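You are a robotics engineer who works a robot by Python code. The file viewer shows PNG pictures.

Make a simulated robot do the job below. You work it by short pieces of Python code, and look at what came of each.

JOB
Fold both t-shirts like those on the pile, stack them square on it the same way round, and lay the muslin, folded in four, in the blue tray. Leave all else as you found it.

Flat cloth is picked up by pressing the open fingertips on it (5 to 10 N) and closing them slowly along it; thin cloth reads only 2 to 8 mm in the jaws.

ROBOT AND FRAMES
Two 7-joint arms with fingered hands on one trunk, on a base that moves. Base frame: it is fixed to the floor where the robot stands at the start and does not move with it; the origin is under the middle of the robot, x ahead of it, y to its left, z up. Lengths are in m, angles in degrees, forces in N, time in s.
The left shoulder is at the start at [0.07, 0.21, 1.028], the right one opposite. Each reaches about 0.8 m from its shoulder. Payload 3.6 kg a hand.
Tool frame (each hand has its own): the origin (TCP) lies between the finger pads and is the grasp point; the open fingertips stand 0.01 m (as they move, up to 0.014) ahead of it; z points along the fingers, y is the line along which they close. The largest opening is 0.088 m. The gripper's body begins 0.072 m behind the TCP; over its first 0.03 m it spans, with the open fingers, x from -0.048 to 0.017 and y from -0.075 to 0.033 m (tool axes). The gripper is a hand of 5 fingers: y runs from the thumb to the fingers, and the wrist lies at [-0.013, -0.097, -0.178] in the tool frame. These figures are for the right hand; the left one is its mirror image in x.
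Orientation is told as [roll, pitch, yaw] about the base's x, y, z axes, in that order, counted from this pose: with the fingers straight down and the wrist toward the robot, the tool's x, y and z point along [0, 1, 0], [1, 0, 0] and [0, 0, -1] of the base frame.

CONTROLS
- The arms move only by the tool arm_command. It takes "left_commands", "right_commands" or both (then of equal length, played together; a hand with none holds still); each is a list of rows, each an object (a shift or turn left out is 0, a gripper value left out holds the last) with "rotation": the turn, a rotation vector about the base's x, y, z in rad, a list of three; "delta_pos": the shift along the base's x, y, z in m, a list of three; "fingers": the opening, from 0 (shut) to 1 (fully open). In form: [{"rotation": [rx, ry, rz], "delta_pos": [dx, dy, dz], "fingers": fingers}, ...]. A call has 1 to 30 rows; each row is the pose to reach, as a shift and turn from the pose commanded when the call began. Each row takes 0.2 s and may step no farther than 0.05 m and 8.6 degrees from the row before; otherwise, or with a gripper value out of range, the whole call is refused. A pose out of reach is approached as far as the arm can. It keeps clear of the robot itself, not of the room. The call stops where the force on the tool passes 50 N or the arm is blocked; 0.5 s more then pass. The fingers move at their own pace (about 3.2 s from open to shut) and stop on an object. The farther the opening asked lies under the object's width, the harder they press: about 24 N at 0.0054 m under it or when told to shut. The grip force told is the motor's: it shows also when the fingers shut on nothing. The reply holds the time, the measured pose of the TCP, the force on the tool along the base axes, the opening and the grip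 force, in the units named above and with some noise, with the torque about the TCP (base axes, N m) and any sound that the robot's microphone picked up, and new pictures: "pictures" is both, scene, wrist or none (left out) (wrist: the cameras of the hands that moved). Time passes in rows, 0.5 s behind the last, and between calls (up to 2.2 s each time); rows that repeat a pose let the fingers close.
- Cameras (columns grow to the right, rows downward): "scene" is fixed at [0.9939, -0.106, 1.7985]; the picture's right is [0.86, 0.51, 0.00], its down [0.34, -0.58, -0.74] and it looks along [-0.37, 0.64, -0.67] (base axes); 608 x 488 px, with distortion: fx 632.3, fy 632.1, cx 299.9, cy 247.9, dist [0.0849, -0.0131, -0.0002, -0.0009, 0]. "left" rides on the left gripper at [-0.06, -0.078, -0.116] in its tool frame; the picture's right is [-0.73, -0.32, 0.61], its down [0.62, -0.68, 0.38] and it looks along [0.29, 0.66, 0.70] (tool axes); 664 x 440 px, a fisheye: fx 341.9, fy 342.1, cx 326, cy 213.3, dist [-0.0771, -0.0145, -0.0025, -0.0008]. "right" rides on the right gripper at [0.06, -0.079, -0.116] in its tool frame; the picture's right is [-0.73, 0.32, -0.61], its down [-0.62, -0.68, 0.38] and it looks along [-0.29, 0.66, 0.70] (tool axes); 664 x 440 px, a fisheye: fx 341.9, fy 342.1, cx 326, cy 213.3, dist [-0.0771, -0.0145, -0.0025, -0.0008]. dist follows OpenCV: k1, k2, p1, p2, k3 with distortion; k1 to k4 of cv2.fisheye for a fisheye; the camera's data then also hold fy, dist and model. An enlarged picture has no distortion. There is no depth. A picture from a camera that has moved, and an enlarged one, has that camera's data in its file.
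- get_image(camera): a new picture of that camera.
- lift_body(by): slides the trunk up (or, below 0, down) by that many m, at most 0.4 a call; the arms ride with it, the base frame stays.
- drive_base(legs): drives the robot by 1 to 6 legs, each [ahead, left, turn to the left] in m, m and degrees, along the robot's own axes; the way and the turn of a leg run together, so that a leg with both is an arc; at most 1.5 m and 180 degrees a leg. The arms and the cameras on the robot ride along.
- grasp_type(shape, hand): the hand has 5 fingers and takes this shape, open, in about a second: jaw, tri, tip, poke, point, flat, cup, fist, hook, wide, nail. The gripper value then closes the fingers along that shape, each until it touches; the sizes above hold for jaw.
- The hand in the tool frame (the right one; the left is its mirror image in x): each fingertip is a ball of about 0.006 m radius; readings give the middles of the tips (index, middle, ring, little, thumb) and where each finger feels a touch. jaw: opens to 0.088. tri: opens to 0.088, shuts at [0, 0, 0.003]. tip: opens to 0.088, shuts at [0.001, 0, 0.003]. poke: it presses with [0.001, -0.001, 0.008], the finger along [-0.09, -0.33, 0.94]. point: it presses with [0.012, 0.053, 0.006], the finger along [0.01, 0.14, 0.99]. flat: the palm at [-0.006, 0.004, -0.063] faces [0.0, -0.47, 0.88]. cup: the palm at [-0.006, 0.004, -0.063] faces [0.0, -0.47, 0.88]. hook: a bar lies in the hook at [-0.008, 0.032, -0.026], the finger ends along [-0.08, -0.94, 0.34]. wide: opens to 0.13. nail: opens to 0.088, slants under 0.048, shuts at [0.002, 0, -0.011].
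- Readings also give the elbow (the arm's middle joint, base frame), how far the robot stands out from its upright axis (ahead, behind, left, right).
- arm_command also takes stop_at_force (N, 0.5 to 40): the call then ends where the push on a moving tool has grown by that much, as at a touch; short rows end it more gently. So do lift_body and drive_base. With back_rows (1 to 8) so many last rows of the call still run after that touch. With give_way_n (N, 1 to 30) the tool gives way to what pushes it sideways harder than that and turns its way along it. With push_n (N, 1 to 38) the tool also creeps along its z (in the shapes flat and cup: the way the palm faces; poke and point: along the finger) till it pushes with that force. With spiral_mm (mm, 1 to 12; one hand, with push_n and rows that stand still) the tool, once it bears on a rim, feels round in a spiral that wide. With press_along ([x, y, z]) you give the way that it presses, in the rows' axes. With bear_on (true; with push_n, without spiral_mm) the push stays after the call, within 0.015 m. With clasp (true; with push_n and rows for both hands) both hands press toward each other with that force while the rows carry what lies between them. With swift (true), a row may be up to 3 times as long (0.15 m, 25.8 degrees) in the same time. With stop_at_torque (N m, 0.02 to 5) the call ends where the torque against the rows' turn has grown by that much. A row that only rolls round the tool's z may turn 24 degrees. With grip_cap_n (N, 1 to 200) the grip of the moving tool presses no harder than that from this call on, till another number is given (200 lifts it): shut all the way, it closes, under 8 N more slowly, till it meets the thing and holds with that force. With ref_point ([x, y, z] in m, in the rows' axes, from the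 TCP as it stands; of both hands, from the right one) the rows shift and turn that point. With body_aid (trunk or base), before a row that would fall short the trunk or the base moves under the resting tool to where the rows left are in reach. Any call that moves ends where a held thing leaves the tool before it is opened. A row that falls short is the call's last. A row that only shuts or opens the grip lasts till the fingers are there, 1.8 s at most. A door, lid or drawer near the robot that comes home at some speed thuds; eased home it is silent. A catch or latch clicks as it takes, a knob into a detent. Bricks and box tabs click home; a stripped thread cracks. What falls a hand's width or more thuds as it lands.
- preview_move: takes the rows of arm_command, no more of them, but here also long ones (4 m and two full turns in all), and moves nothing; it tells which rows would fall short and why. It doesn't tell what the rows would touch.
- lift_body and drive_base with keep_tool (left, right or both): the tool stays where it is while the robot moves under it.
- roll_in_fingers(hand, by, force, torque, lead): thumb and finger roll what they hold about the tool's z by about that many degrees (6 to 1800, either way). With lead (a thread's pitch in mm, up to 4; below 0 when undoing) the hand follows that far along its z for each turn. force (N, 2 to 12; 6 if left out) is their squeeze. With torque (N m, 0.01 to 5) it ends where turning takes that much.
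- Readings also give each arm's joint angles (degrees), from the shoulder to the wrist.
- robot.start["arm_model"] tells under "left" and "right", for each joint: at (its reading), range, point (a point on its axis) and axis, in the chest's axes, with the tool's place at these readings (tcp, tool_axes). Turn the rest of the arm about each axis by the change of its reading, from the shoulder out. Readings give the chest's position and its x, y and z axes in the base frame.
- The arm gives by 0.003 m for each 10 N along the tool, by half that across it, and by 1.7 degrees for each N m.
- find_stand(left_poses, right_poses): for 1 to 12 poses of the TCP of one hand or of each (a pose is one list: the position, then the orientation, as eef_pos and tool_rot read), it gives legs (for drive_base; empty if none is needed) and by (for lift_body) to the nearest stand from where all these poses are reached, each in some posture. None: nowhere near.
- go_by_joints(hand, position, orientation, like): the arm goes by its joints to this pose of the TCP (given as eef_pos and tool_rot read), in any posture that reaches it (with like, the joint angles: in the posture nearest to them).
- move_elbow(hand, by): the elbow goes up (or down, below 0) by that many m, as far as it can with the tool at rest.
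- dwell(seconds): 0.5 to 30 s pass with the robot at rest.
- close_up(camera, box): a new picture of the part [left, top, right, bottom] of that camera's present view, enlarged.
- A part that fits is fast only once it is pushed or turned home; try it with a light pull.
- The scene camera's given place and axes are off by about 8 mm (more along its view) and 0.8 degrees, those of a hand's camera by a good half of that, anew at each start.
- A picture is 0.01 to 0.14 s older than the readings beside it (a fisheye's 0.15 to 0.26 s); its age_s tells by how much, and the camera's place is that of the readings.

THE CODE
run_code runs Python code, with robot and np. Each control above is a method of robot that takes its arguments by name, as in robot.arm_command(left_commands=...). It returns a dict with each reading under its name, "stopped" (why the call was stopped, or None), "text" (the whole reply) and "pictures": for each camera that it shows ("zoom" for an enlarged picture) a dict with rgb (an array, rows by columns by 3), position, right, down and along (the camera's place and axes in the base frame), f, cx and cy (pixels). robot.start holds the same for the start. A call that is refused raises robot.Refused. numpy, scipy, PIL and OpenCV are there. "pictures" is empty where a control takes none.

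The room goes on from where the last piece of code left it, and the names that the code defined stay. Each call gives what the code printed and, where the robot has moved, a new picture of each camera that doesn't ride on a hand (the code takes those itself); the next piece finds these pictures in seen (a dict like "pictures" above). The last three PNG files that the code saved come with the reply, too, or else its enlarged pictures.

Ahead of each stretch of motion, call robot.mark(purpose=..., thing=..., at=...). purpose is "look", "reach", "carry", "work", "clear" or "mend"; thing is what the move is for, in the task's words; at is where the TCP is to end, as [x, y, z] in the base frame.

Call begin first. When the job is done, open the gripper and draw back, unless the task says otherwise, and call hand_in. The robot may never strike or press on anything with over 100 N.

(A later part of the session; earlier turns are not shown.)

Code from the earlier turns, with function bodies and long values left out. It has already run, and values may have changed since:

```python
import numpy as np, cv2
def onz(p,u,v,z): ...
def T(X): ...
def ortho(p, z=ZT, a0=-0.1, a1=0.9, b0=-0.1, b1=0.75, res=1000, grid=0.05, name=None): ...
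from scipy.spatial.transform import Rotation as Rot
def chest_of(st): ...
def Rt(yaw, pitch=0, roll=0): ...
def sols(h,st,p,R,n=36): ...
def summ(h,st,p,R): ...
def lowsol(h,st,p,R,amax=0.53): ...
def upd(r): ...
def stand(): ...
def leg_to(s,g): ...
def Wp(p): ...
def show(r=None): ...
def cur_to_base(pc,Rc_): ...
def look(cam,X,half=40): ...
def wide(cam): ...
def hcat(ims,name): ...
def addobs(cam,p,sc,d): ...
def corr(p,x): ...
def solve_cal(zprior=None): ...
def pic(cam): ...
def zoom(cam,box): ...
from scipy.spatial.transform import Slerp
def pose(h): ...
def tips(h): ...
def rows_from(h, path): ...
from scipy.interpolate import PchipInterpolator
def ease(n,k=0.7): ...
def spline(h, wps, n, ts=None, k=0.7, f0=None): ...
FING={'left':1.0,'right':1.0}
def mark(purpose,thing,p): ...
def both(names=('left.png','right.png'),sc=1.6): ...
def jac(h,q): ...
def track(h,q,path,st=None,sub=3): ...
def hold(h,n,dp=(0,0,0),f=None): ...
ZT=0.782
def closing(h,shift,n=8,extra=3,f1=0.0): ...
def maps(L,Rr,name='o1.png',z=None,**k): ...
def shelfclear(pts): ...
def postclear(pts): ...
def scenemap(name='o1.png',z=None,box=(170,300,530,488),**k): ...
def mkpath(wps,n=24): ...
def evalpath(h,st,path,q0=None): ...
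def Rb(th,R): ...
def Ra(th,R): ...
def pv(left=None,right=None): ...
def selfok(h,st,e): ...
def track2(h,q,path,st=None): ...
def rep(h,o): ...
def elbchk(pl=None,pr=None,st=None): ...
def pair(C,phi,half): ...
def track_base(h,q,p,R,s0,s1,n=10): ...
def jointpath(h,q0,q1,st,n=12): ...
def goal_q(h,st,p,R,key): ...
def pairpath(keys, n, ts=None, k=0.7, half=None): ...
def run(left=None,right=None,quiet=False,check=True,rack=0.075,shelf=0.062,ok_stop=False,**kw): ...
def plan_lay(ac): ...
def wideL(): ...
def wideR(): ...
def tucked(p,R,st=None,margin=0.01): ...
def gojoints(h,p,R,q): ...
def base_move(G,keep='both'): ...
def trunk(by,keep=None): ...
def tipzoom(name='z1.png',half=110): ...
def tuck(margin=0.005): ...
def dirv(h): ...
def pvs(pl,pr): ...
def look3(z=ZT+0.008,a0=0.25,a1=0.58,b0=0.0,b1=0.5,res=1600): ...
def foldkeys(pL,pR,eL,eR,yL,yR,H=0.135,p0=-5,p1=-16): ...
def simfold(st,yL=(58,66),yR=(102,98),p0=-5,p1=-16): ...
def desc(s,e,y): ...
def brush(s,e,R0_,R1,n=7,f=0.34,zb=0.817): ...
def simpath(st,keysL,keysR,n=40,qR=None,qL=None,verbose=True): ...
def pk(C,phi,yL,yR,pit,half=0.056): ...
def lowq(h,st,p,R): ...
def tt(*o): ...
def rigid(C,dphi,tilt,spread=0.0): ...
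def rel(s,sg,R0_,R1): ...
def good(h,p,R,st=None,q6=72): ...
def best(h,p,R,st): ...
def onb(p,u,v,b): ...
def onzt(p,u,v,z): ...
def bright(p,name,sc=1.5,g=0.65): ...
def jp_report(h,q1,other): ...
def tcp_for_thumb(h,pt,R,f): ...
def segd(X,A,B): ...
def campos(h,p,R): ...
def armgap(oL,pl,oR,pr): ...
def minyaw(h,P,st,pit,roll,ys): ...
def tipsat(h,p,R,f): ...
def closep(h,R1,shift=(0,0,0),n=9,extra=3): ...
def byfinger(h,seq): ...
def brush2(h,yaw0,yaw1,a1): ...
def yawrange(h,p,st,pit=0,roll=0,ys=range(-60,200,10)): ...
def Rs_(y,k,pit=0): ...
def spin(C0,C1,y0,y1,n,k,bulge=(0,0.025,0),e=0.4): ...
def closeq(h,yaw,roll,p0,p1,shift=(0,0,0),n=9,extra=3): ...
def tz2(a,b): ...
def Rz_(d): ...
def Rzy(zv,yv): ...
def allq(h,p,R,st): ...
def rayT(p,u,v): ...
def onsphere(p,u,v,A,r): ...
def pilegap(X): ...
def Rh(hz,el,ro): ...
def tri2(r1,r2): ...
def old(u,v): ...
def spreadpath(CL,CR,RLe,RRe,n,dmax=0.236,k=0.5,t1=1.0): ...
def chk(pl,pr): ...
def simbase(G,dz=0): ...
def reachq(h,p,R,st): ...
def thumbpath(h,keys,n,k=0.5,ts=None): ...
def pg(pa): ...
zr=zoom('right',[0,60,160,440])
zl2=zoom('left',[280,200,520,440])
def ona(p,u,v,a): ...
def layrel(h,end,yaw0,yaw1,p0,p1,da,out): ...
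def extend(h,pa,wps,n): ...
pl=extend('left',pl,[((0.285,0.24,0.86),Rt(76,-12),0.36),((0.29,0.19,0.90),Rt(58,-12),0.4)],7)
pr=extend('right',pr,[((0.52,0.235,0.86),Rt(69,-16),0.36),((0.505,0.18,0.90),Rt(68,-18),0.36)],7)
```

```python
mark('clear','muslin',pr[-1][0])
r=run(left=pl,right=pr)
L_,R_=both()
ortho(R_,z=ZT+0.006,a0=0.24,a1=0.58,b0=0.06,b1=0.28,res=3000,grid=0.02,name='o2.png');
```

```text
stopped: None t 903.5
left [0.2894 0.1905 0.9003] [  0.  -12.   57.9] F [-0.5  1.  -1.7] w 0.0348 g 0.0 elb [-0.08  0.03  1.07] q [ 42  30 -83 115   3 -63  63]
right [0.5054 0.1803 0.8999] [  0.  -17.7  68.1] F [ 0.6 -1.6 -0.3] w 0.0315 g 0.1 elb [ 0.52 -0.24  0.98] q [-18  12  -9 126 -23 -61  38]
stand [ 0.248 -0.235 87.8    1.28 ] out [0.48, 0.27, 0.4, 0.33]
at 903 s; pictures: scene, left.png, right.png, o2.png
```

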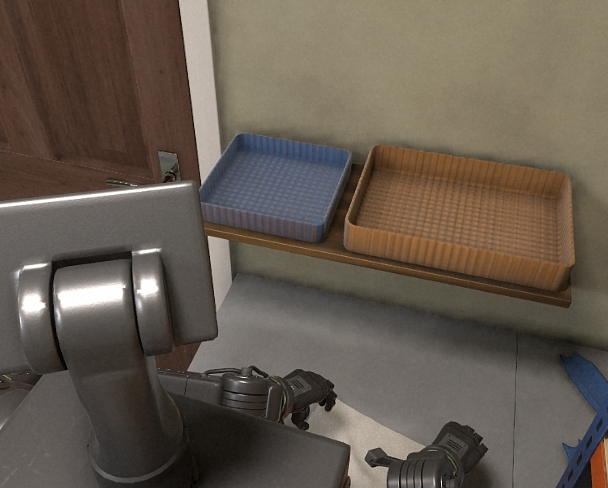

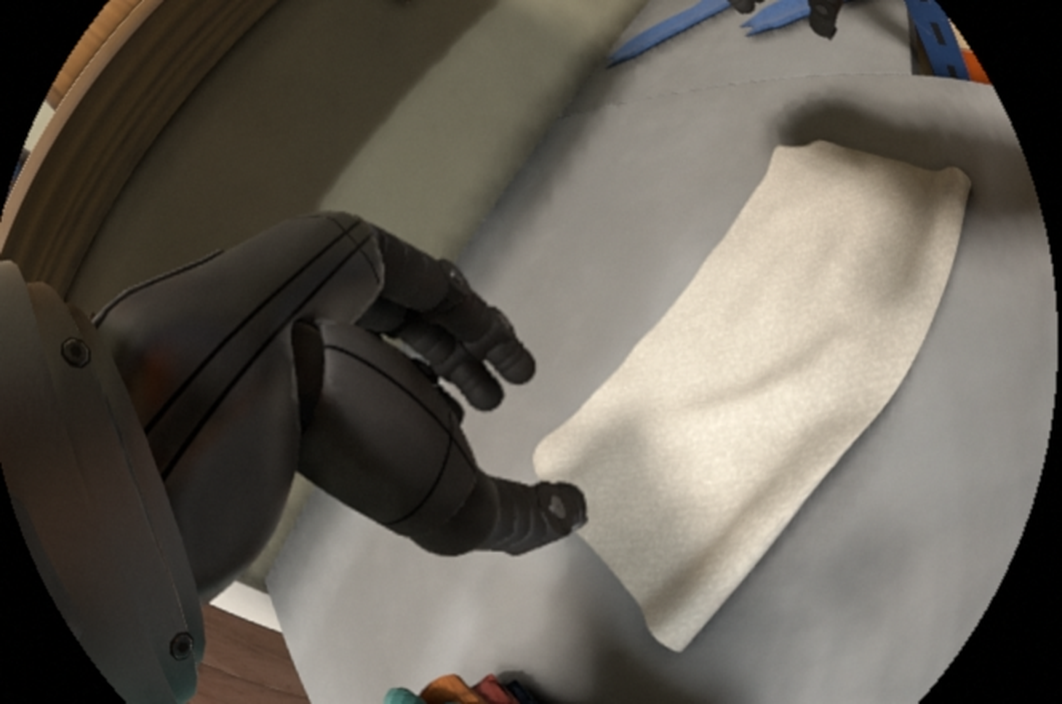

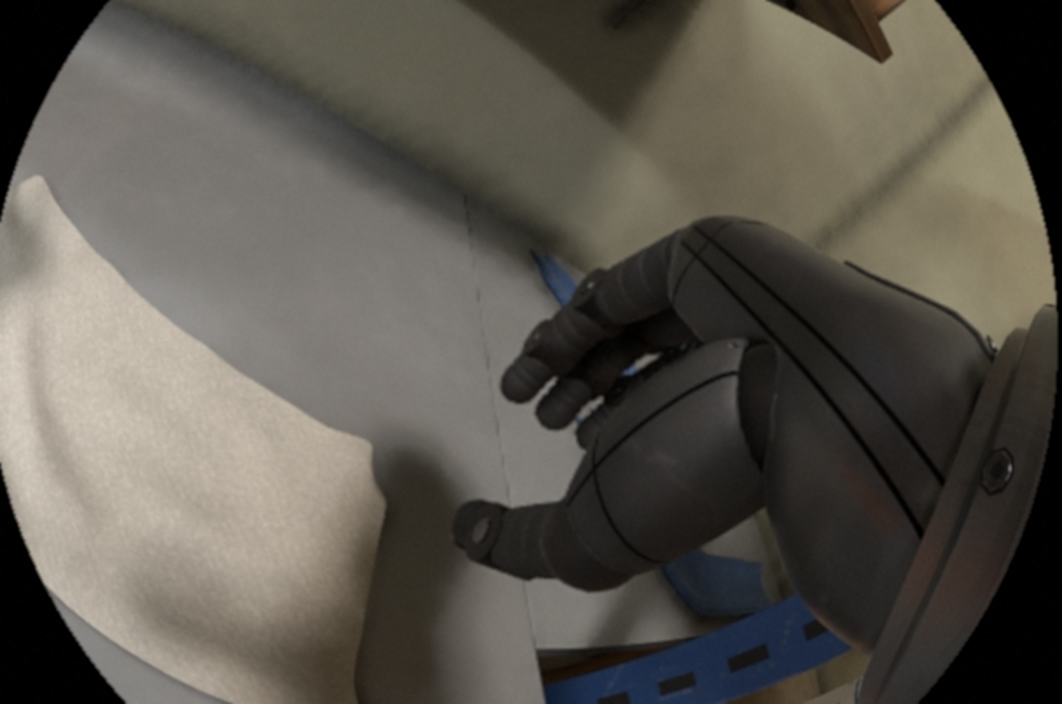

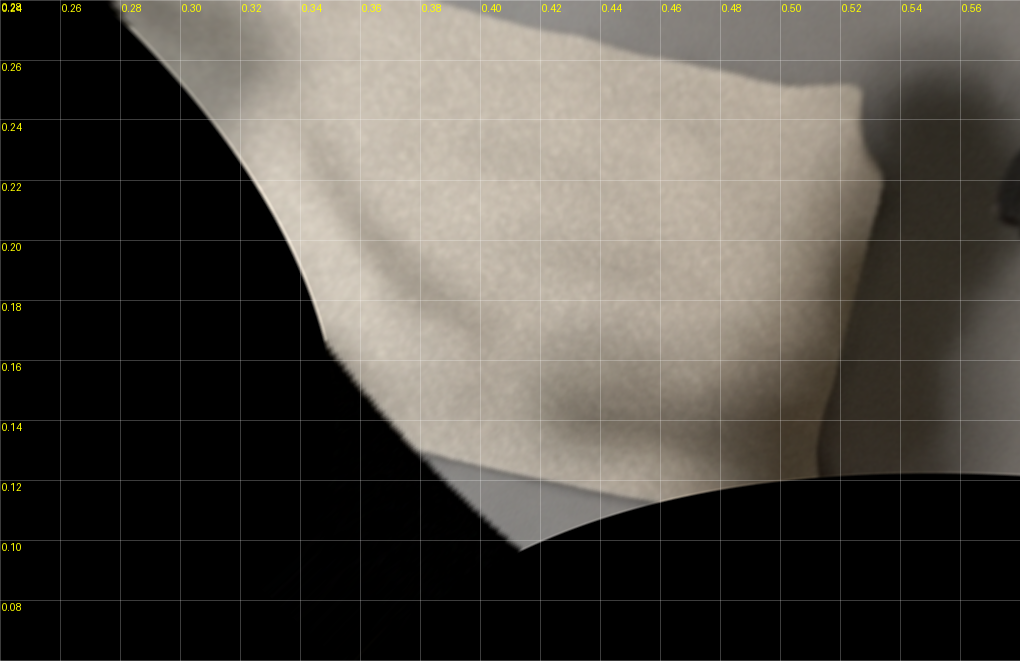

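```python
ortho(L_,z=ZT+0.005,a0=0.20,a1=0.58,b0=0.06,b1=0.36,res=2700,grid=0.02,name='o2.png')
zl=zoom('left',[490,60,630,150]); bright(zl,'z1.png',1.4,0.9)
zl2=zoom('left',[310,250,470,420]); bright(zl2,'z2.png',1.4,0.9)
```

```text
at 903 s; pictures: o2.png, z1.png, z2.png
```

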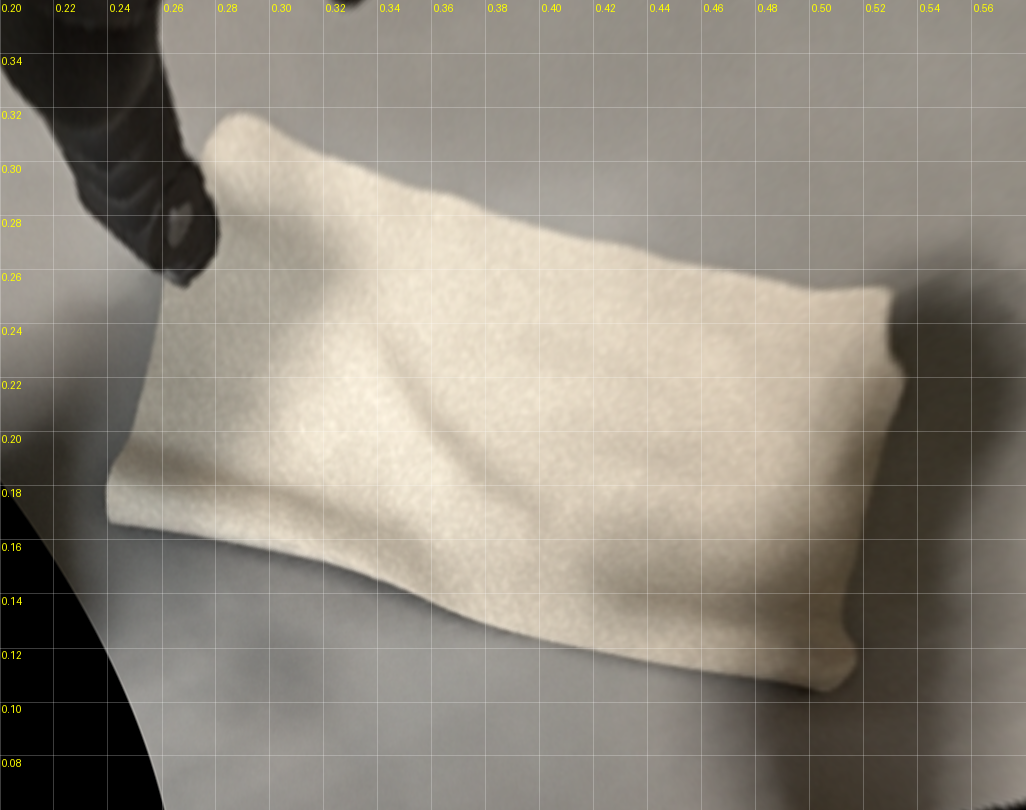

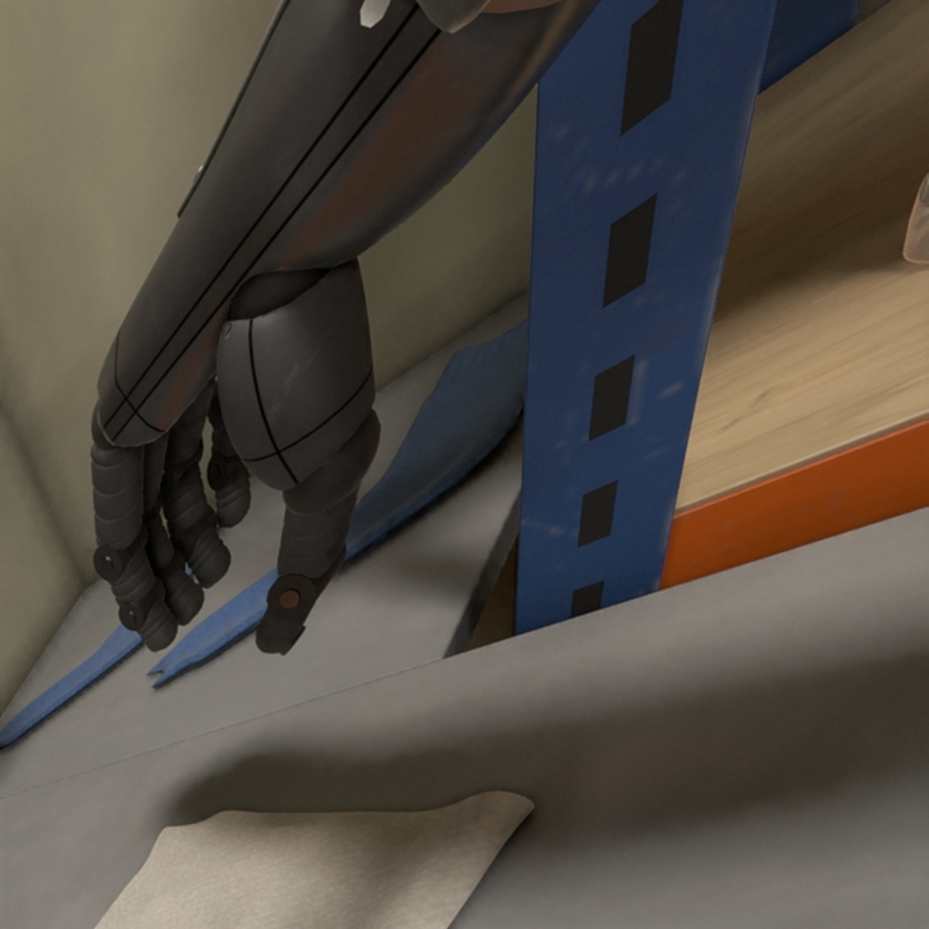

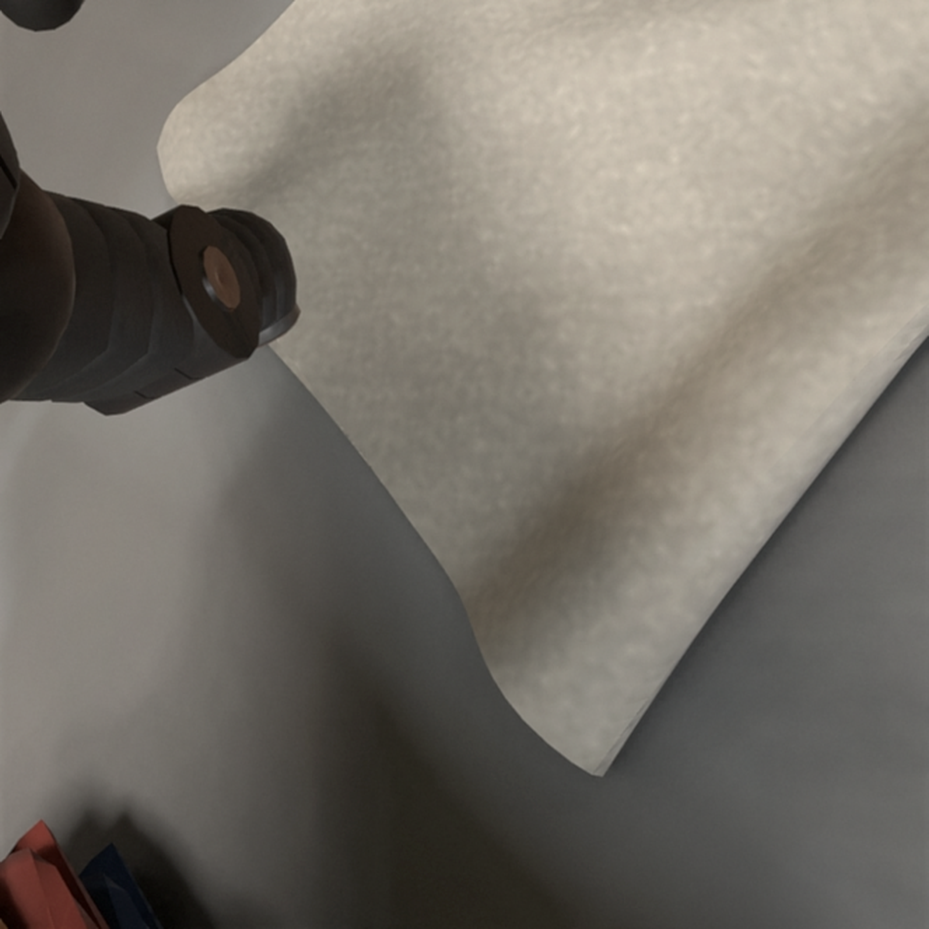

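```python
zr=zoom('right',[0,80,110,200]); bright(zr,'z1.png',1.2,0.9)
zr2=zoom('right',[180,240,290,350]); bright(zr2,'z2.png',1.2,0.9)
zs=zoom('scene',[300,380,460,488]); bright(zs,'z3.png',1.4,0.9)
print('A',tt((L_,541/1.6,443/1.6),(R_,38/1.6,177/1.6)))
print('B',tt((L_,778/1.6,147/1.6),(R_,371/1.6,442/1.6)))
print('C',tt((L_,822/1.6,141/1.6),(R_,386/1.6,503/1.6)))
```

```text
A (array([0.292, 0.308, 0.794]), [0.0003, 0.0003])
B (array([0.526, 0.25 , 0.788]), [0.0005, 0.0005])
C (array([0.536, 0.22 , 0.785]), [0.0013, 0.0013])
at 903 s; pictures: z1.png, z2.png, z3.png
```

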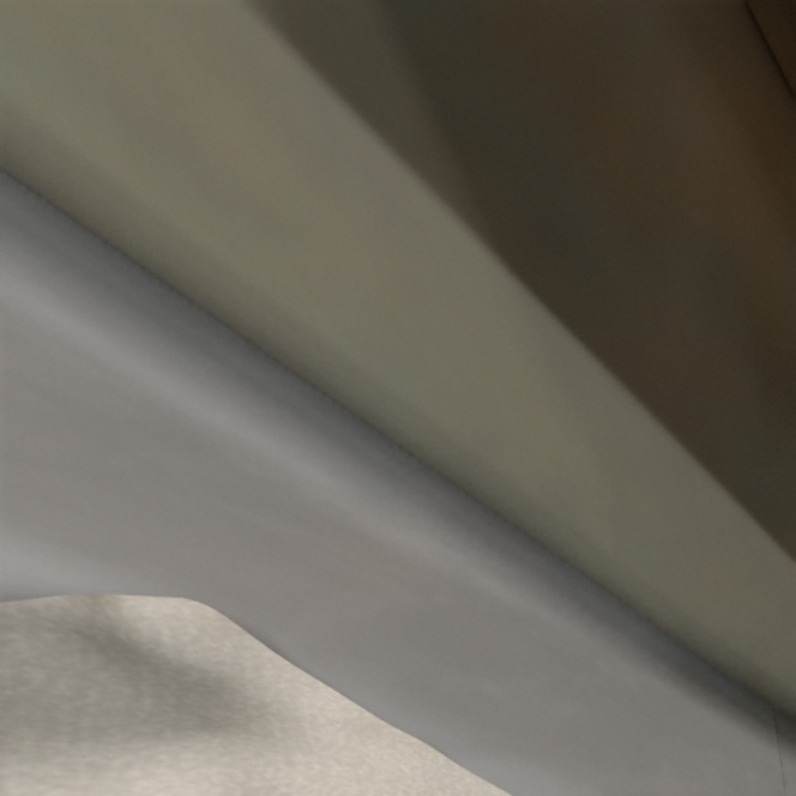

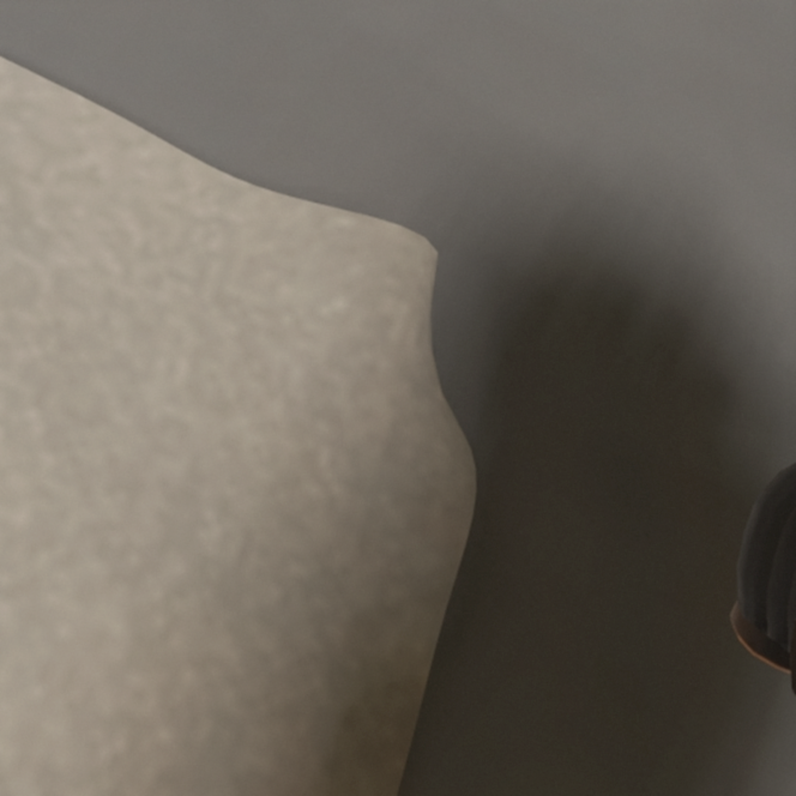

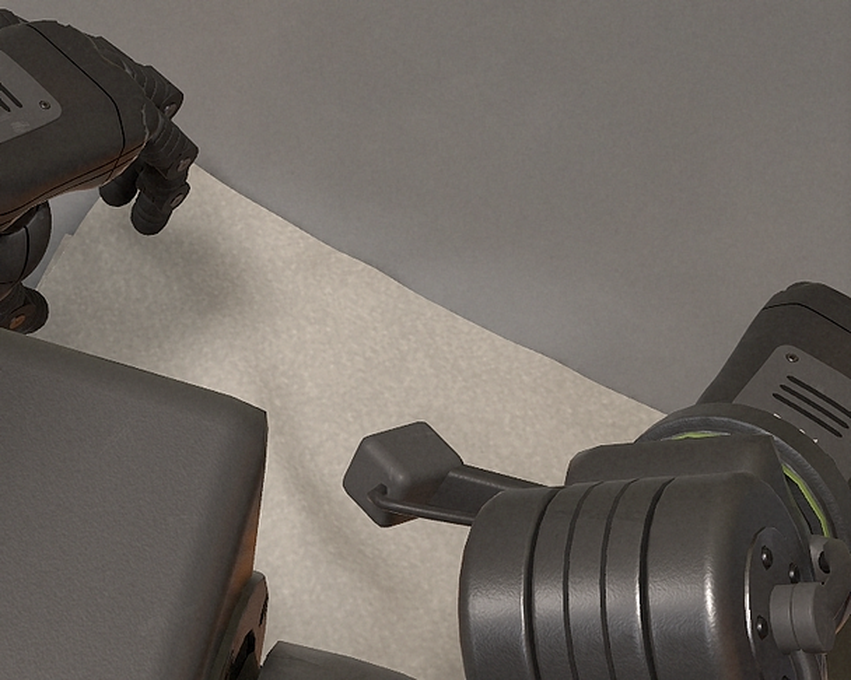

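```python
print('D',onzt(zs,65/1.4,234/1.4,0.784))
ortho(zs,z=ZT+0.003,a0=0.22,a1=0.54,b0=0.14,b1=0.34,res=3000,grid=0.02,name='o1.png')
zs2=zoom('scene',[296,400,340,440]); bright(zs2,'z3.png',1.4,0.8)
```

```text
D [0.266 0.272 0.784]
at 903 s; pictures: o1.png, z3.png
```

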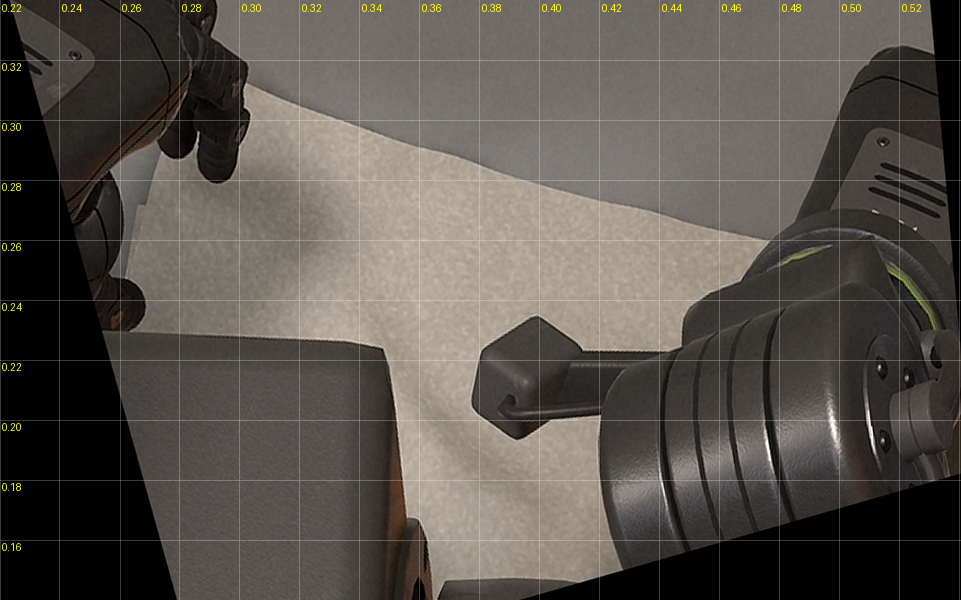

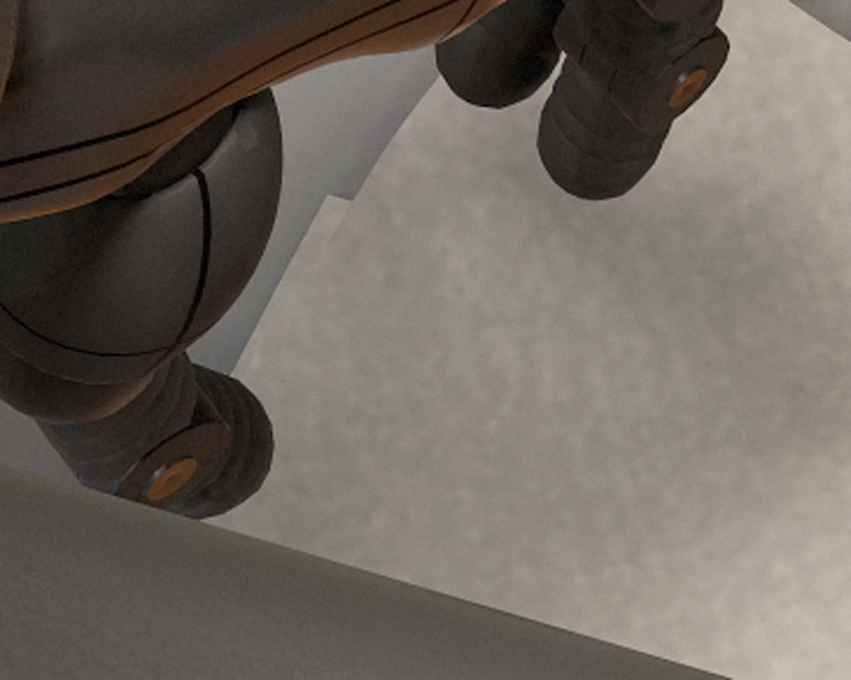

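```python
RL=Rt(75,-2); RR=Rt(79,-2)
PL=tcp_for_thumb('left',(0.303,0.279,0.7955),RL,0.32); PR=tcp_for_thumb('right',(0.499,0.2315,0.7955),RR,0.24)
print(PL,PR); print(np.round(tipsat('left',PL,RL,0.32),3)); print(np.round(tipsat('right',PR,RR,0.24),3))
pl=spline('left',[(PL+np.array([-0.003,-0.02,0.045]),Rt(72,-5),0.32),(PL,RL,0.32)],11)
pr=spline('right',[(PR+np.array([-0.001,-0.012,0.045]),Rt(75,-7),0.24),(PR,RR,0.24)],11)
chk(pl,pr)
```

```text
[0.3082638  0.29864477 0.79821143] [0.50221702 0.24805012 0.79808998]
[[0.318 0.317 0.797]
 [0.305 0.321 0.796]
 [0.291 0.324 0.799]
 [0.303 0.279 0.796]]
[[0.501 0.266 0.797]
 [0.514 0.263 0.796]
 [0.528 0.26  0.799]
 [0.499 0.231 0.796]]
every row is in reach
  left shelf 0.175 rack 0.352 q6 -63 q4 69..113 flags [] end [ 44   9 -80  69  11 -53  64] [0.03 0.06 1.06]
  right shelf 0.220 rack 0.105 q6 -63 q4 96..125 flags [] end [  1  17 -13  96   0 -57  27] [ 0.55 -0.14  0.98]
armgap [0.158 0.155 0.2   0.086]
at 903 s; pictures: scene
```

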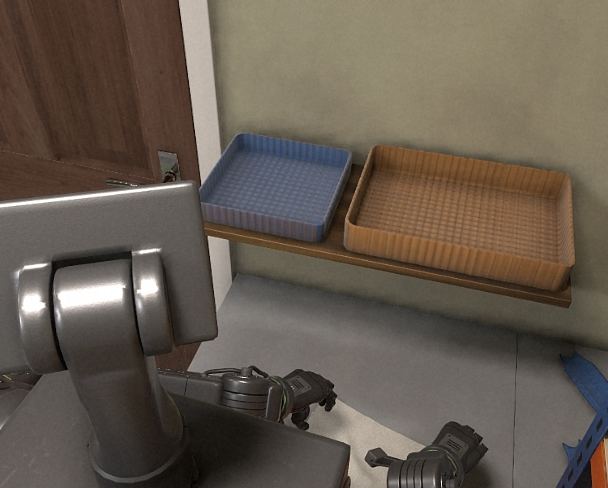

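```python
RR=Rt(77,-2); PR=tcp_for_thumb('right',(0.498,0.2315,0.7955),RR,0.24)
pr=spline('right',[(PR+np.array([-0.001,-0.012,0.045]),Rt(72,-7),0.24),(PR,RR,0.24)],11)
mark('mend','muslin',PR)
r=run(left=pl,right=pr,grip_cap_n=12)
L_,R_=both()
print(np.round(tips('left'),3),np.round(tips('right'),3))
```

```text
stopped: None t 906.1
left [0.3089 0.2985 0.7976] [ 0.1 -1.9 75.1] F [ 0.   0.1 -0.2] w 0.0292 g 0.1 elb [0.03 0.06 1.06] q [ 44   9 -79  69  10 -54  64]
right [0.5016 0.248  0.7977] [ 0.2 -2.2 76.7] F [ 0.2 -0.9 -0.4] w 0.0214 g 0.0 elb [ 0.53 -0.15  0.98] q [  1  14 -11  96  -3 -58  28]
stand [ 0.248 -0.235 87.8    1.28 ] out [0.59, 0.27, 0.3, 0.34]
[[0.319 0.317 0.795]
 [0.305 0.32  0.795]
 [0.293 0.325 0.799]
 [0.279 0.329 0.808]
 [0.303 0.278 0.795]] [[0.5   0.265 0.795]
 [0.514 0.263 0.795]
 [0.527 0.259 0.798]
 [0.541 0.258 0.808]
 [0.498 0.231 0.794]]
at 906 s; pictures: scene, left.png, right.png
```

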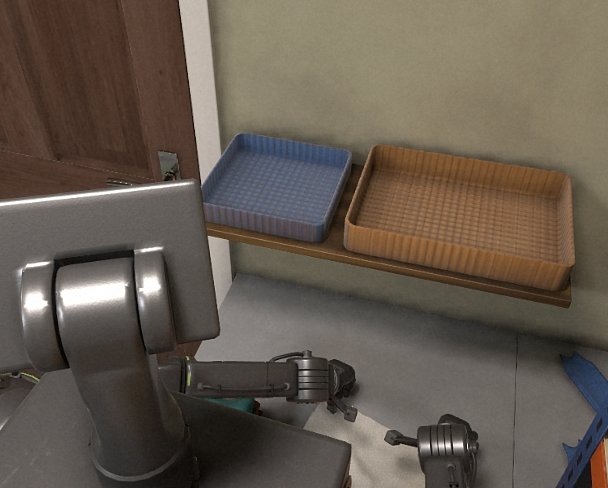

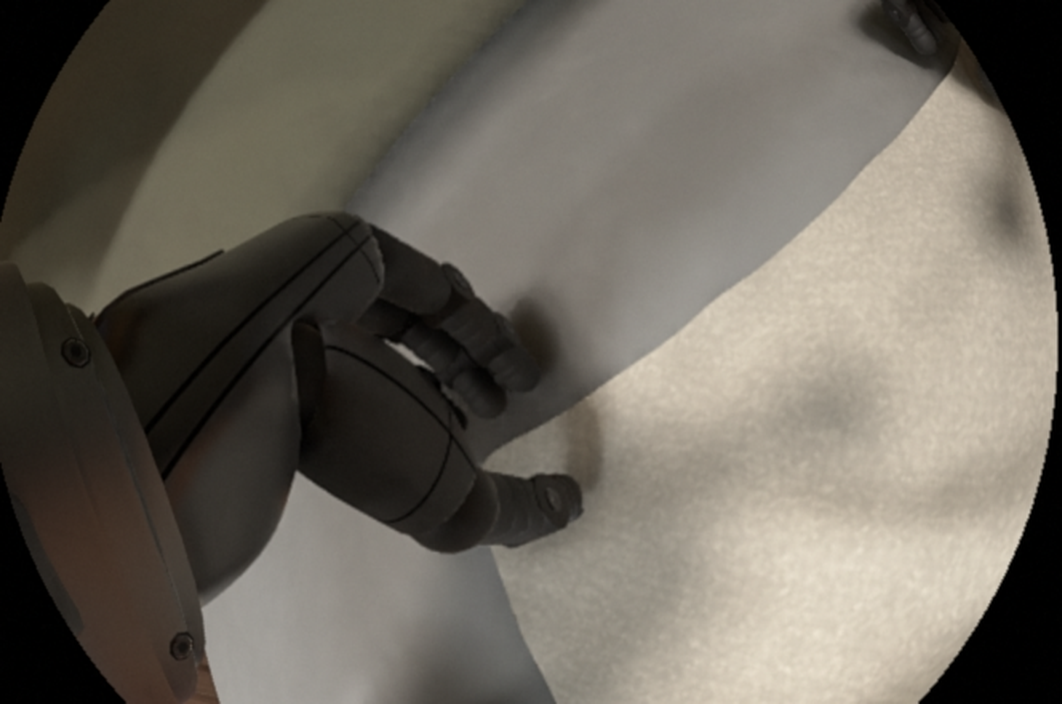

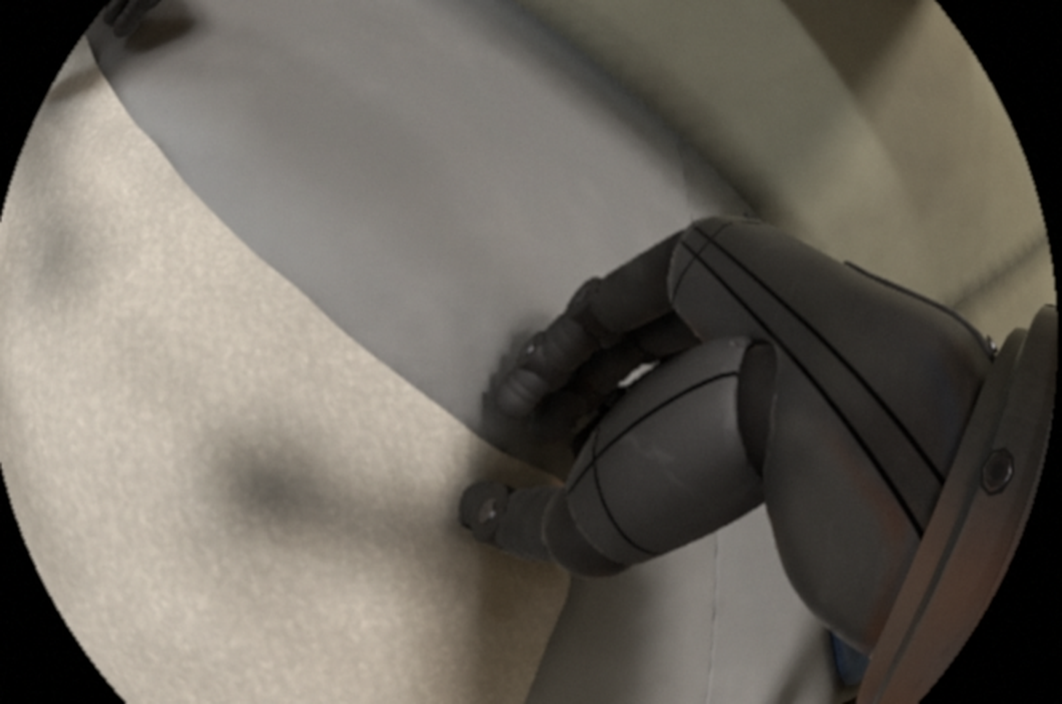

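```python
r=run(left=hold('left',5,(0,0,-0.005)),right=hold('right',5,(0,0,-0.005)),push_n=5,press_along=[0,0,-1],check=False)
r=run(left=closeq('left',75,0,-2,-5,0.002*dirv('left'),n=8),right=closeq('right',77,0,-2,-5,0.001*dirv('right'),n=8),push_n=5,press_along=[0,0,-1],check=False)
L_,R_=both()
```

```text
stopped: None t 907.7
left [0.3092 0.298  0.7917] [ 0.  -1.8 75. ] F [0.1 0.2 5.8] w 0.0281 g 0.0 elb [0.03 0.06 1.06] q [ 43   8 -79  67  10 -53  64]
right [0.501  0.2476 0.793 ] [ 0.2 -2.2 76.7] F [ 0.1 -0.4  5.3] w 0.0199 g 0.0 elb [ 0.53 -0.15  0.98] q [  1  14 -11  95  -3 -57  28]
stand [ 0.248 -0.235 87.8    1.28 ] out [0.59, 0.27, 0.3, 0.34]
stopped: stopped in row 12 (right hand): the held thing left the tool; the commanded pose is now the measured one t 910.8
left [0.3108 0.3011 0.7911] [-0.  -5.1 75. ] F [-0.4  0.3  0. ] w 0.0 g 12.4 elb [0.03 0.05 1.06] q [ 42   9 -79  68   5 -51  67]
right [0.5017 0.2496 0.7896] [ 0.2 -4.9 77.2] F [-0.3 -1.5  2.6] w 0.0049 g 12.2 elb [ 0.53 -0.15  0.98] q [  0  14 -11  94  -5 -53  29]
stand [ 0.248 -0.235 87.8    1.28 ] out [0.58, 0.27, 0.3, 0.34]
Traceback (most recent call last):
  File "code422", line 2, in <module>
    r=run(left=closeq('left',75,0,-2,-5,0.002*dirv('left'),n=8),right=closeq('right',77,0,-2,-5,0.001*dirv('right'),n=8),push_n=5,press_along=[0,0,-1],check=False)
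  File "code62", line 27, in run
    if r.get('stopped') and not ok_stop: raise RuntimeError('stopped')
                                         ^^^^^^^^^^^^^^^^^^^^^^^^^^^^^
RuntimeError: stopped
at 911 s; pictures: scene
```

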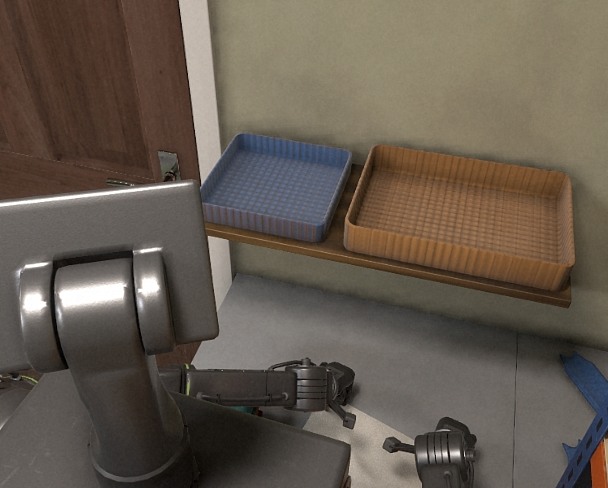

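```python
L_,R_=both(names=(None,None))
zl=zoom('left',[270,200,420,350]); bright(zl,'z1.png',1.2,0.6)
zr=zoom('right',[230,210,380,360]); bright(zr,'z2.png',1.2,0.6)
zl2=zoom('left',[520,0,664,140]); bright(zl2,'z3.png',1.2,0.7)
print(np.round(tips('left'),3),np.round(tips('right'),3),FING)
```

```text
[[0.317 0.303 0.787]
 [0.302 0.305 0.788]
 [0.288 0.305 0.791]
 [0.275 0.31  0.802]
 [0.31  0.302 0.789]] [[0.5   0.256 0.789]
 [0.512 0.252 0.788]
 [0.525 0.248 0.789]
 [0.536 0.246 0.8  ]
 [0.503 0.25  0.79 ]] {'left': np.float64(0.0), 'right': np.float64(0.0)}
at 914 s; pictures: z1.png, z2.png, z3.png
```

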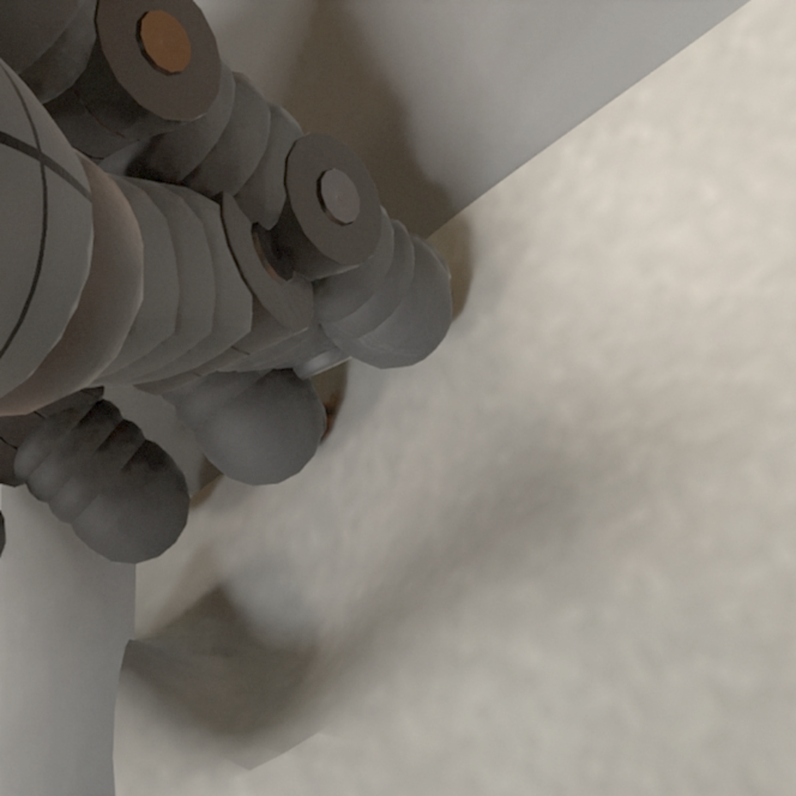

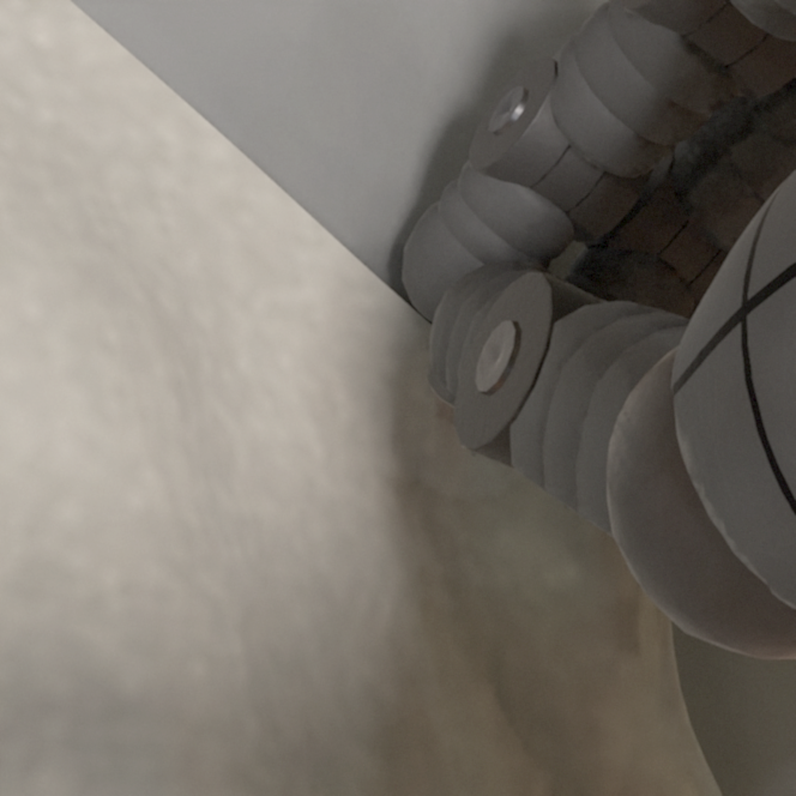

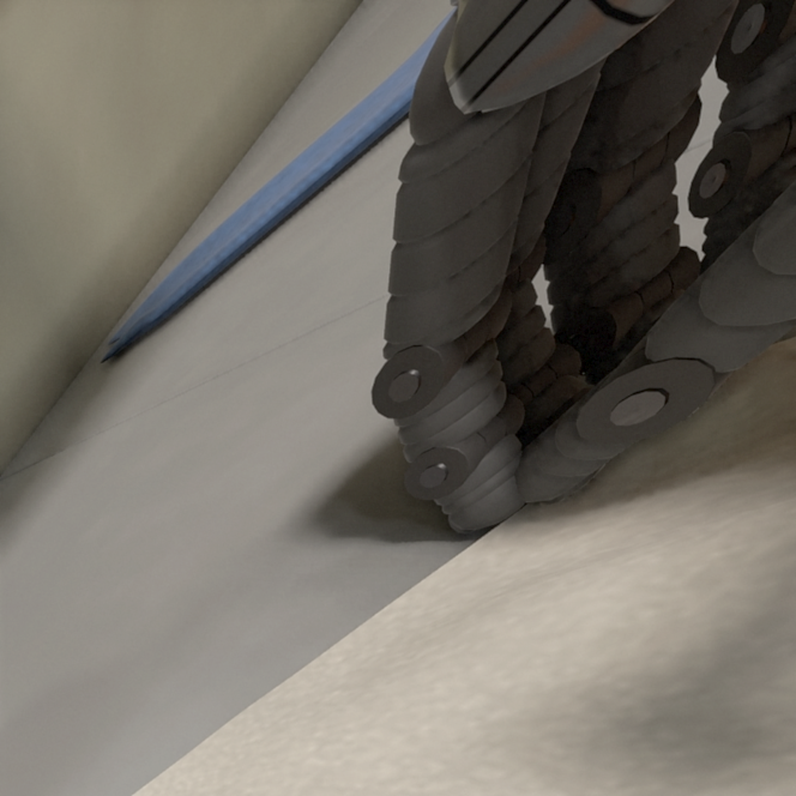

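```python
RL=Rt(75,-5); RR=Rt(77,-5)
PL=tcp_for_thumb('left',(0.300,0.258,0.7985),RL,0.30); PR=tcp_for_thumb('right',(0.495,0.213,0.7965),RR,0.25)
print(np.round(tipsat('left',PL,RL,0.30),3)); print(np.round(tipsat('right',PR,RR,0.25),3))
def reopen(h,P,R,f,n=10,up=0.014):
    p,R0_=pose(h); out=[]
    S=Slerp([0,1],Rot.from_matrix([R0_,R]))
    for i in range(1,n+1):
        t=i/n; s=np.clip((t-0.2)/0.7,0,1); s=s*s*(3-2*s); q=p*(1-s)+P*s; q[2]=p[2]+(P[2]-p[2])*min(1,t*2)+up*np.sin(np.pi*t)**1.0
        out.append((q,S(t).as_matrix(),f*min(1,max(0,t-0.1)*2)))
    return out
pl=reopen('left',PL,RL,0.30); pr=reopen('right',PR,RR,0.25)
chk(pl,pr)
mark('mend','muslin',PR)
r=run(left=pl,right=pr,ok_stop=True)
L_,R_=both()
print(np.round(tips('left'),3),np.round(tips('right'),3))
```

```text
[[0.315 0.294 0.802]
 [0.301 0.298 0.801]
 [0.288 0.301 0.804]
 [0.3   0.258 0.799]]
[[0.498 0.248 0.8  ]
 [0.512 0.245 0.799]
 [0.525 0.241 0.802]
 [0.495 0.213 0.797]]
every row is in reach
  left shelf 0.184 rack 0.350 q6 -57 q4 69..78 flags [] end [ 41  12 -80  77   4 -56  69] [0.01 0.05 1.05]
  right shelf 0.228 rack 0.111 q6 -58 q4 96..102 flags [] end [ -4  15 -11 100  -6 -55  29] [ 0.53 -0.17  0.98]
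armgap [0.153 0.155 0.198 0.081]
stopped: None t 919.1
left [0.3044 0.2766 0.8021] [-0.  -5.2 75. ] F [-0.2  0.9 -0.1] w 0.0252 g 0.1 elb [0.01 0.04 1.05] q [ 40  13 -79  78   3 -57  68]
right [0.4992 0.2293 0.7996] [ 0.1 -4.9 77.3] F [ 0.5 -1.   0. ] w 0.0219 g 0.3 elb [ 0.53 -0.17  0.98] q [ -4  15 -11 100  -5 -55  29]
stand [ 0.248 -0.235 87.8    1.28 ] out [0.57, 0.27, 0.32, 0.34]
[[0.313 0.294 0.8  ]
 [0.3   0.297 0.8  ]
 [0.288 0.302 0.803]
 [0.274 0.305 0.814]
 [0.298 0.258 0.798]] [[0.498 0.247 0.799]
 [0.513 0.244 0.797]
 [0.525 0.241 0.801]
 [0.538 0.239 0.811]
 [0.495 0.212 0.796]]
at 919 s; pictures: scene, left.png, right.png
```

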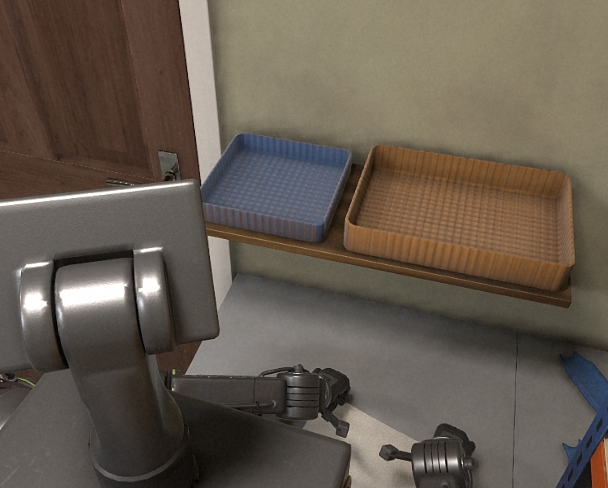

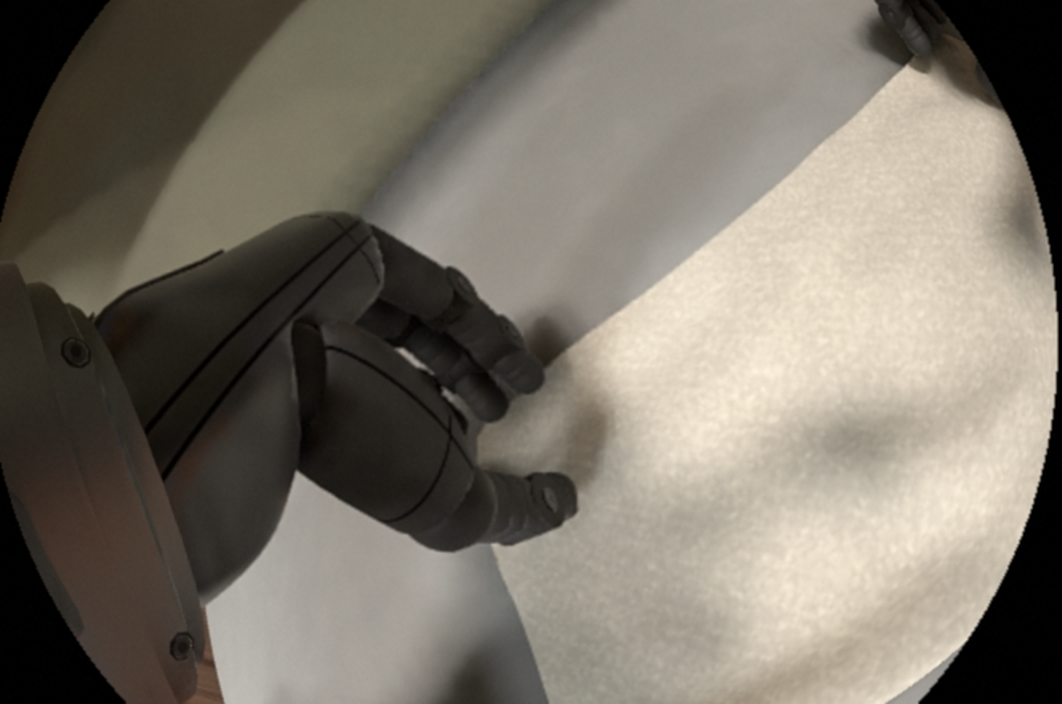

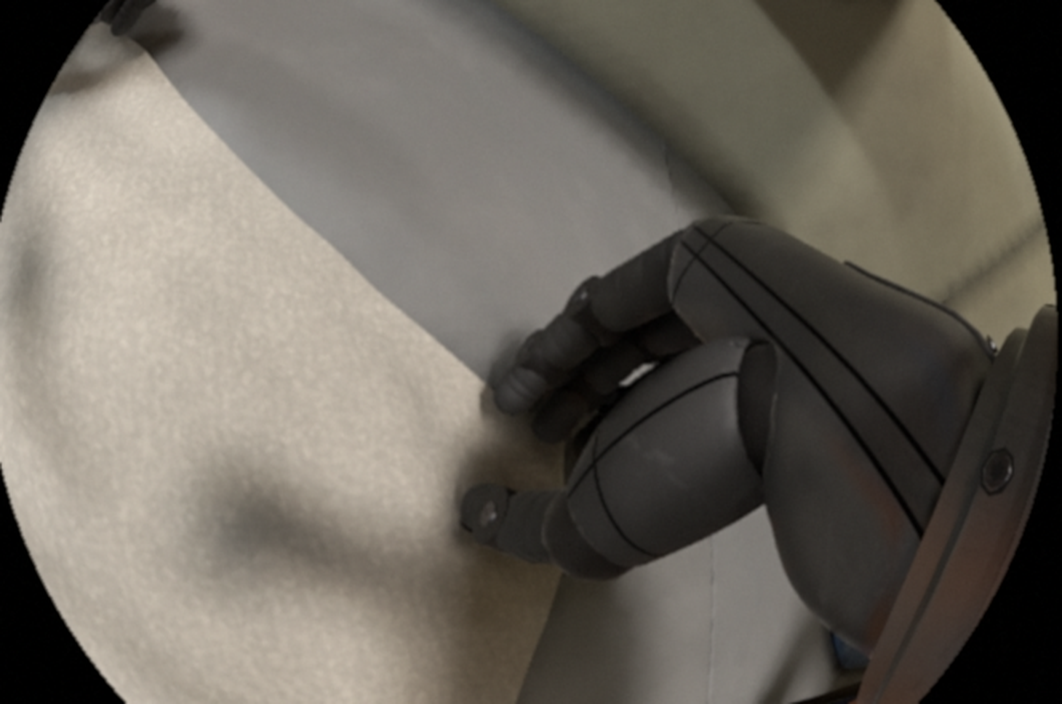

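```python
print([onzt(L_,u/1.6,v/1.6,0.785).tolist() for u,v in((552,360),(600,325),(700,248),(800,163),(910,62))])
print([onzt(R_,u/1.6,v/1.6,0.785).tolist() for u,v in((487,383),(400,310),(300,218),(150,52),(562,470),(550,600))])
zr=zoom('right',[280,200,400,320]); bright(zr,'z2.png',1.2,0.55)
```

```text
[[0.321, 0.308, 0.785], [0.34, 0.301, 0.785], [0.38, 0.288, 0.785], [0.425, 0.275, 0.785], [0.498, 0.255, 0.785]]
[[0.496, 0.257, 0.785], [0.462, 0.265, 0.785], [0.422, 0.276, 0.785], [0.328, 0.308, 0.785], [0.529, 0.24, 0.785], [0.529, 0.196, 0.785]]
at 919 s; pictures: z2.png
```

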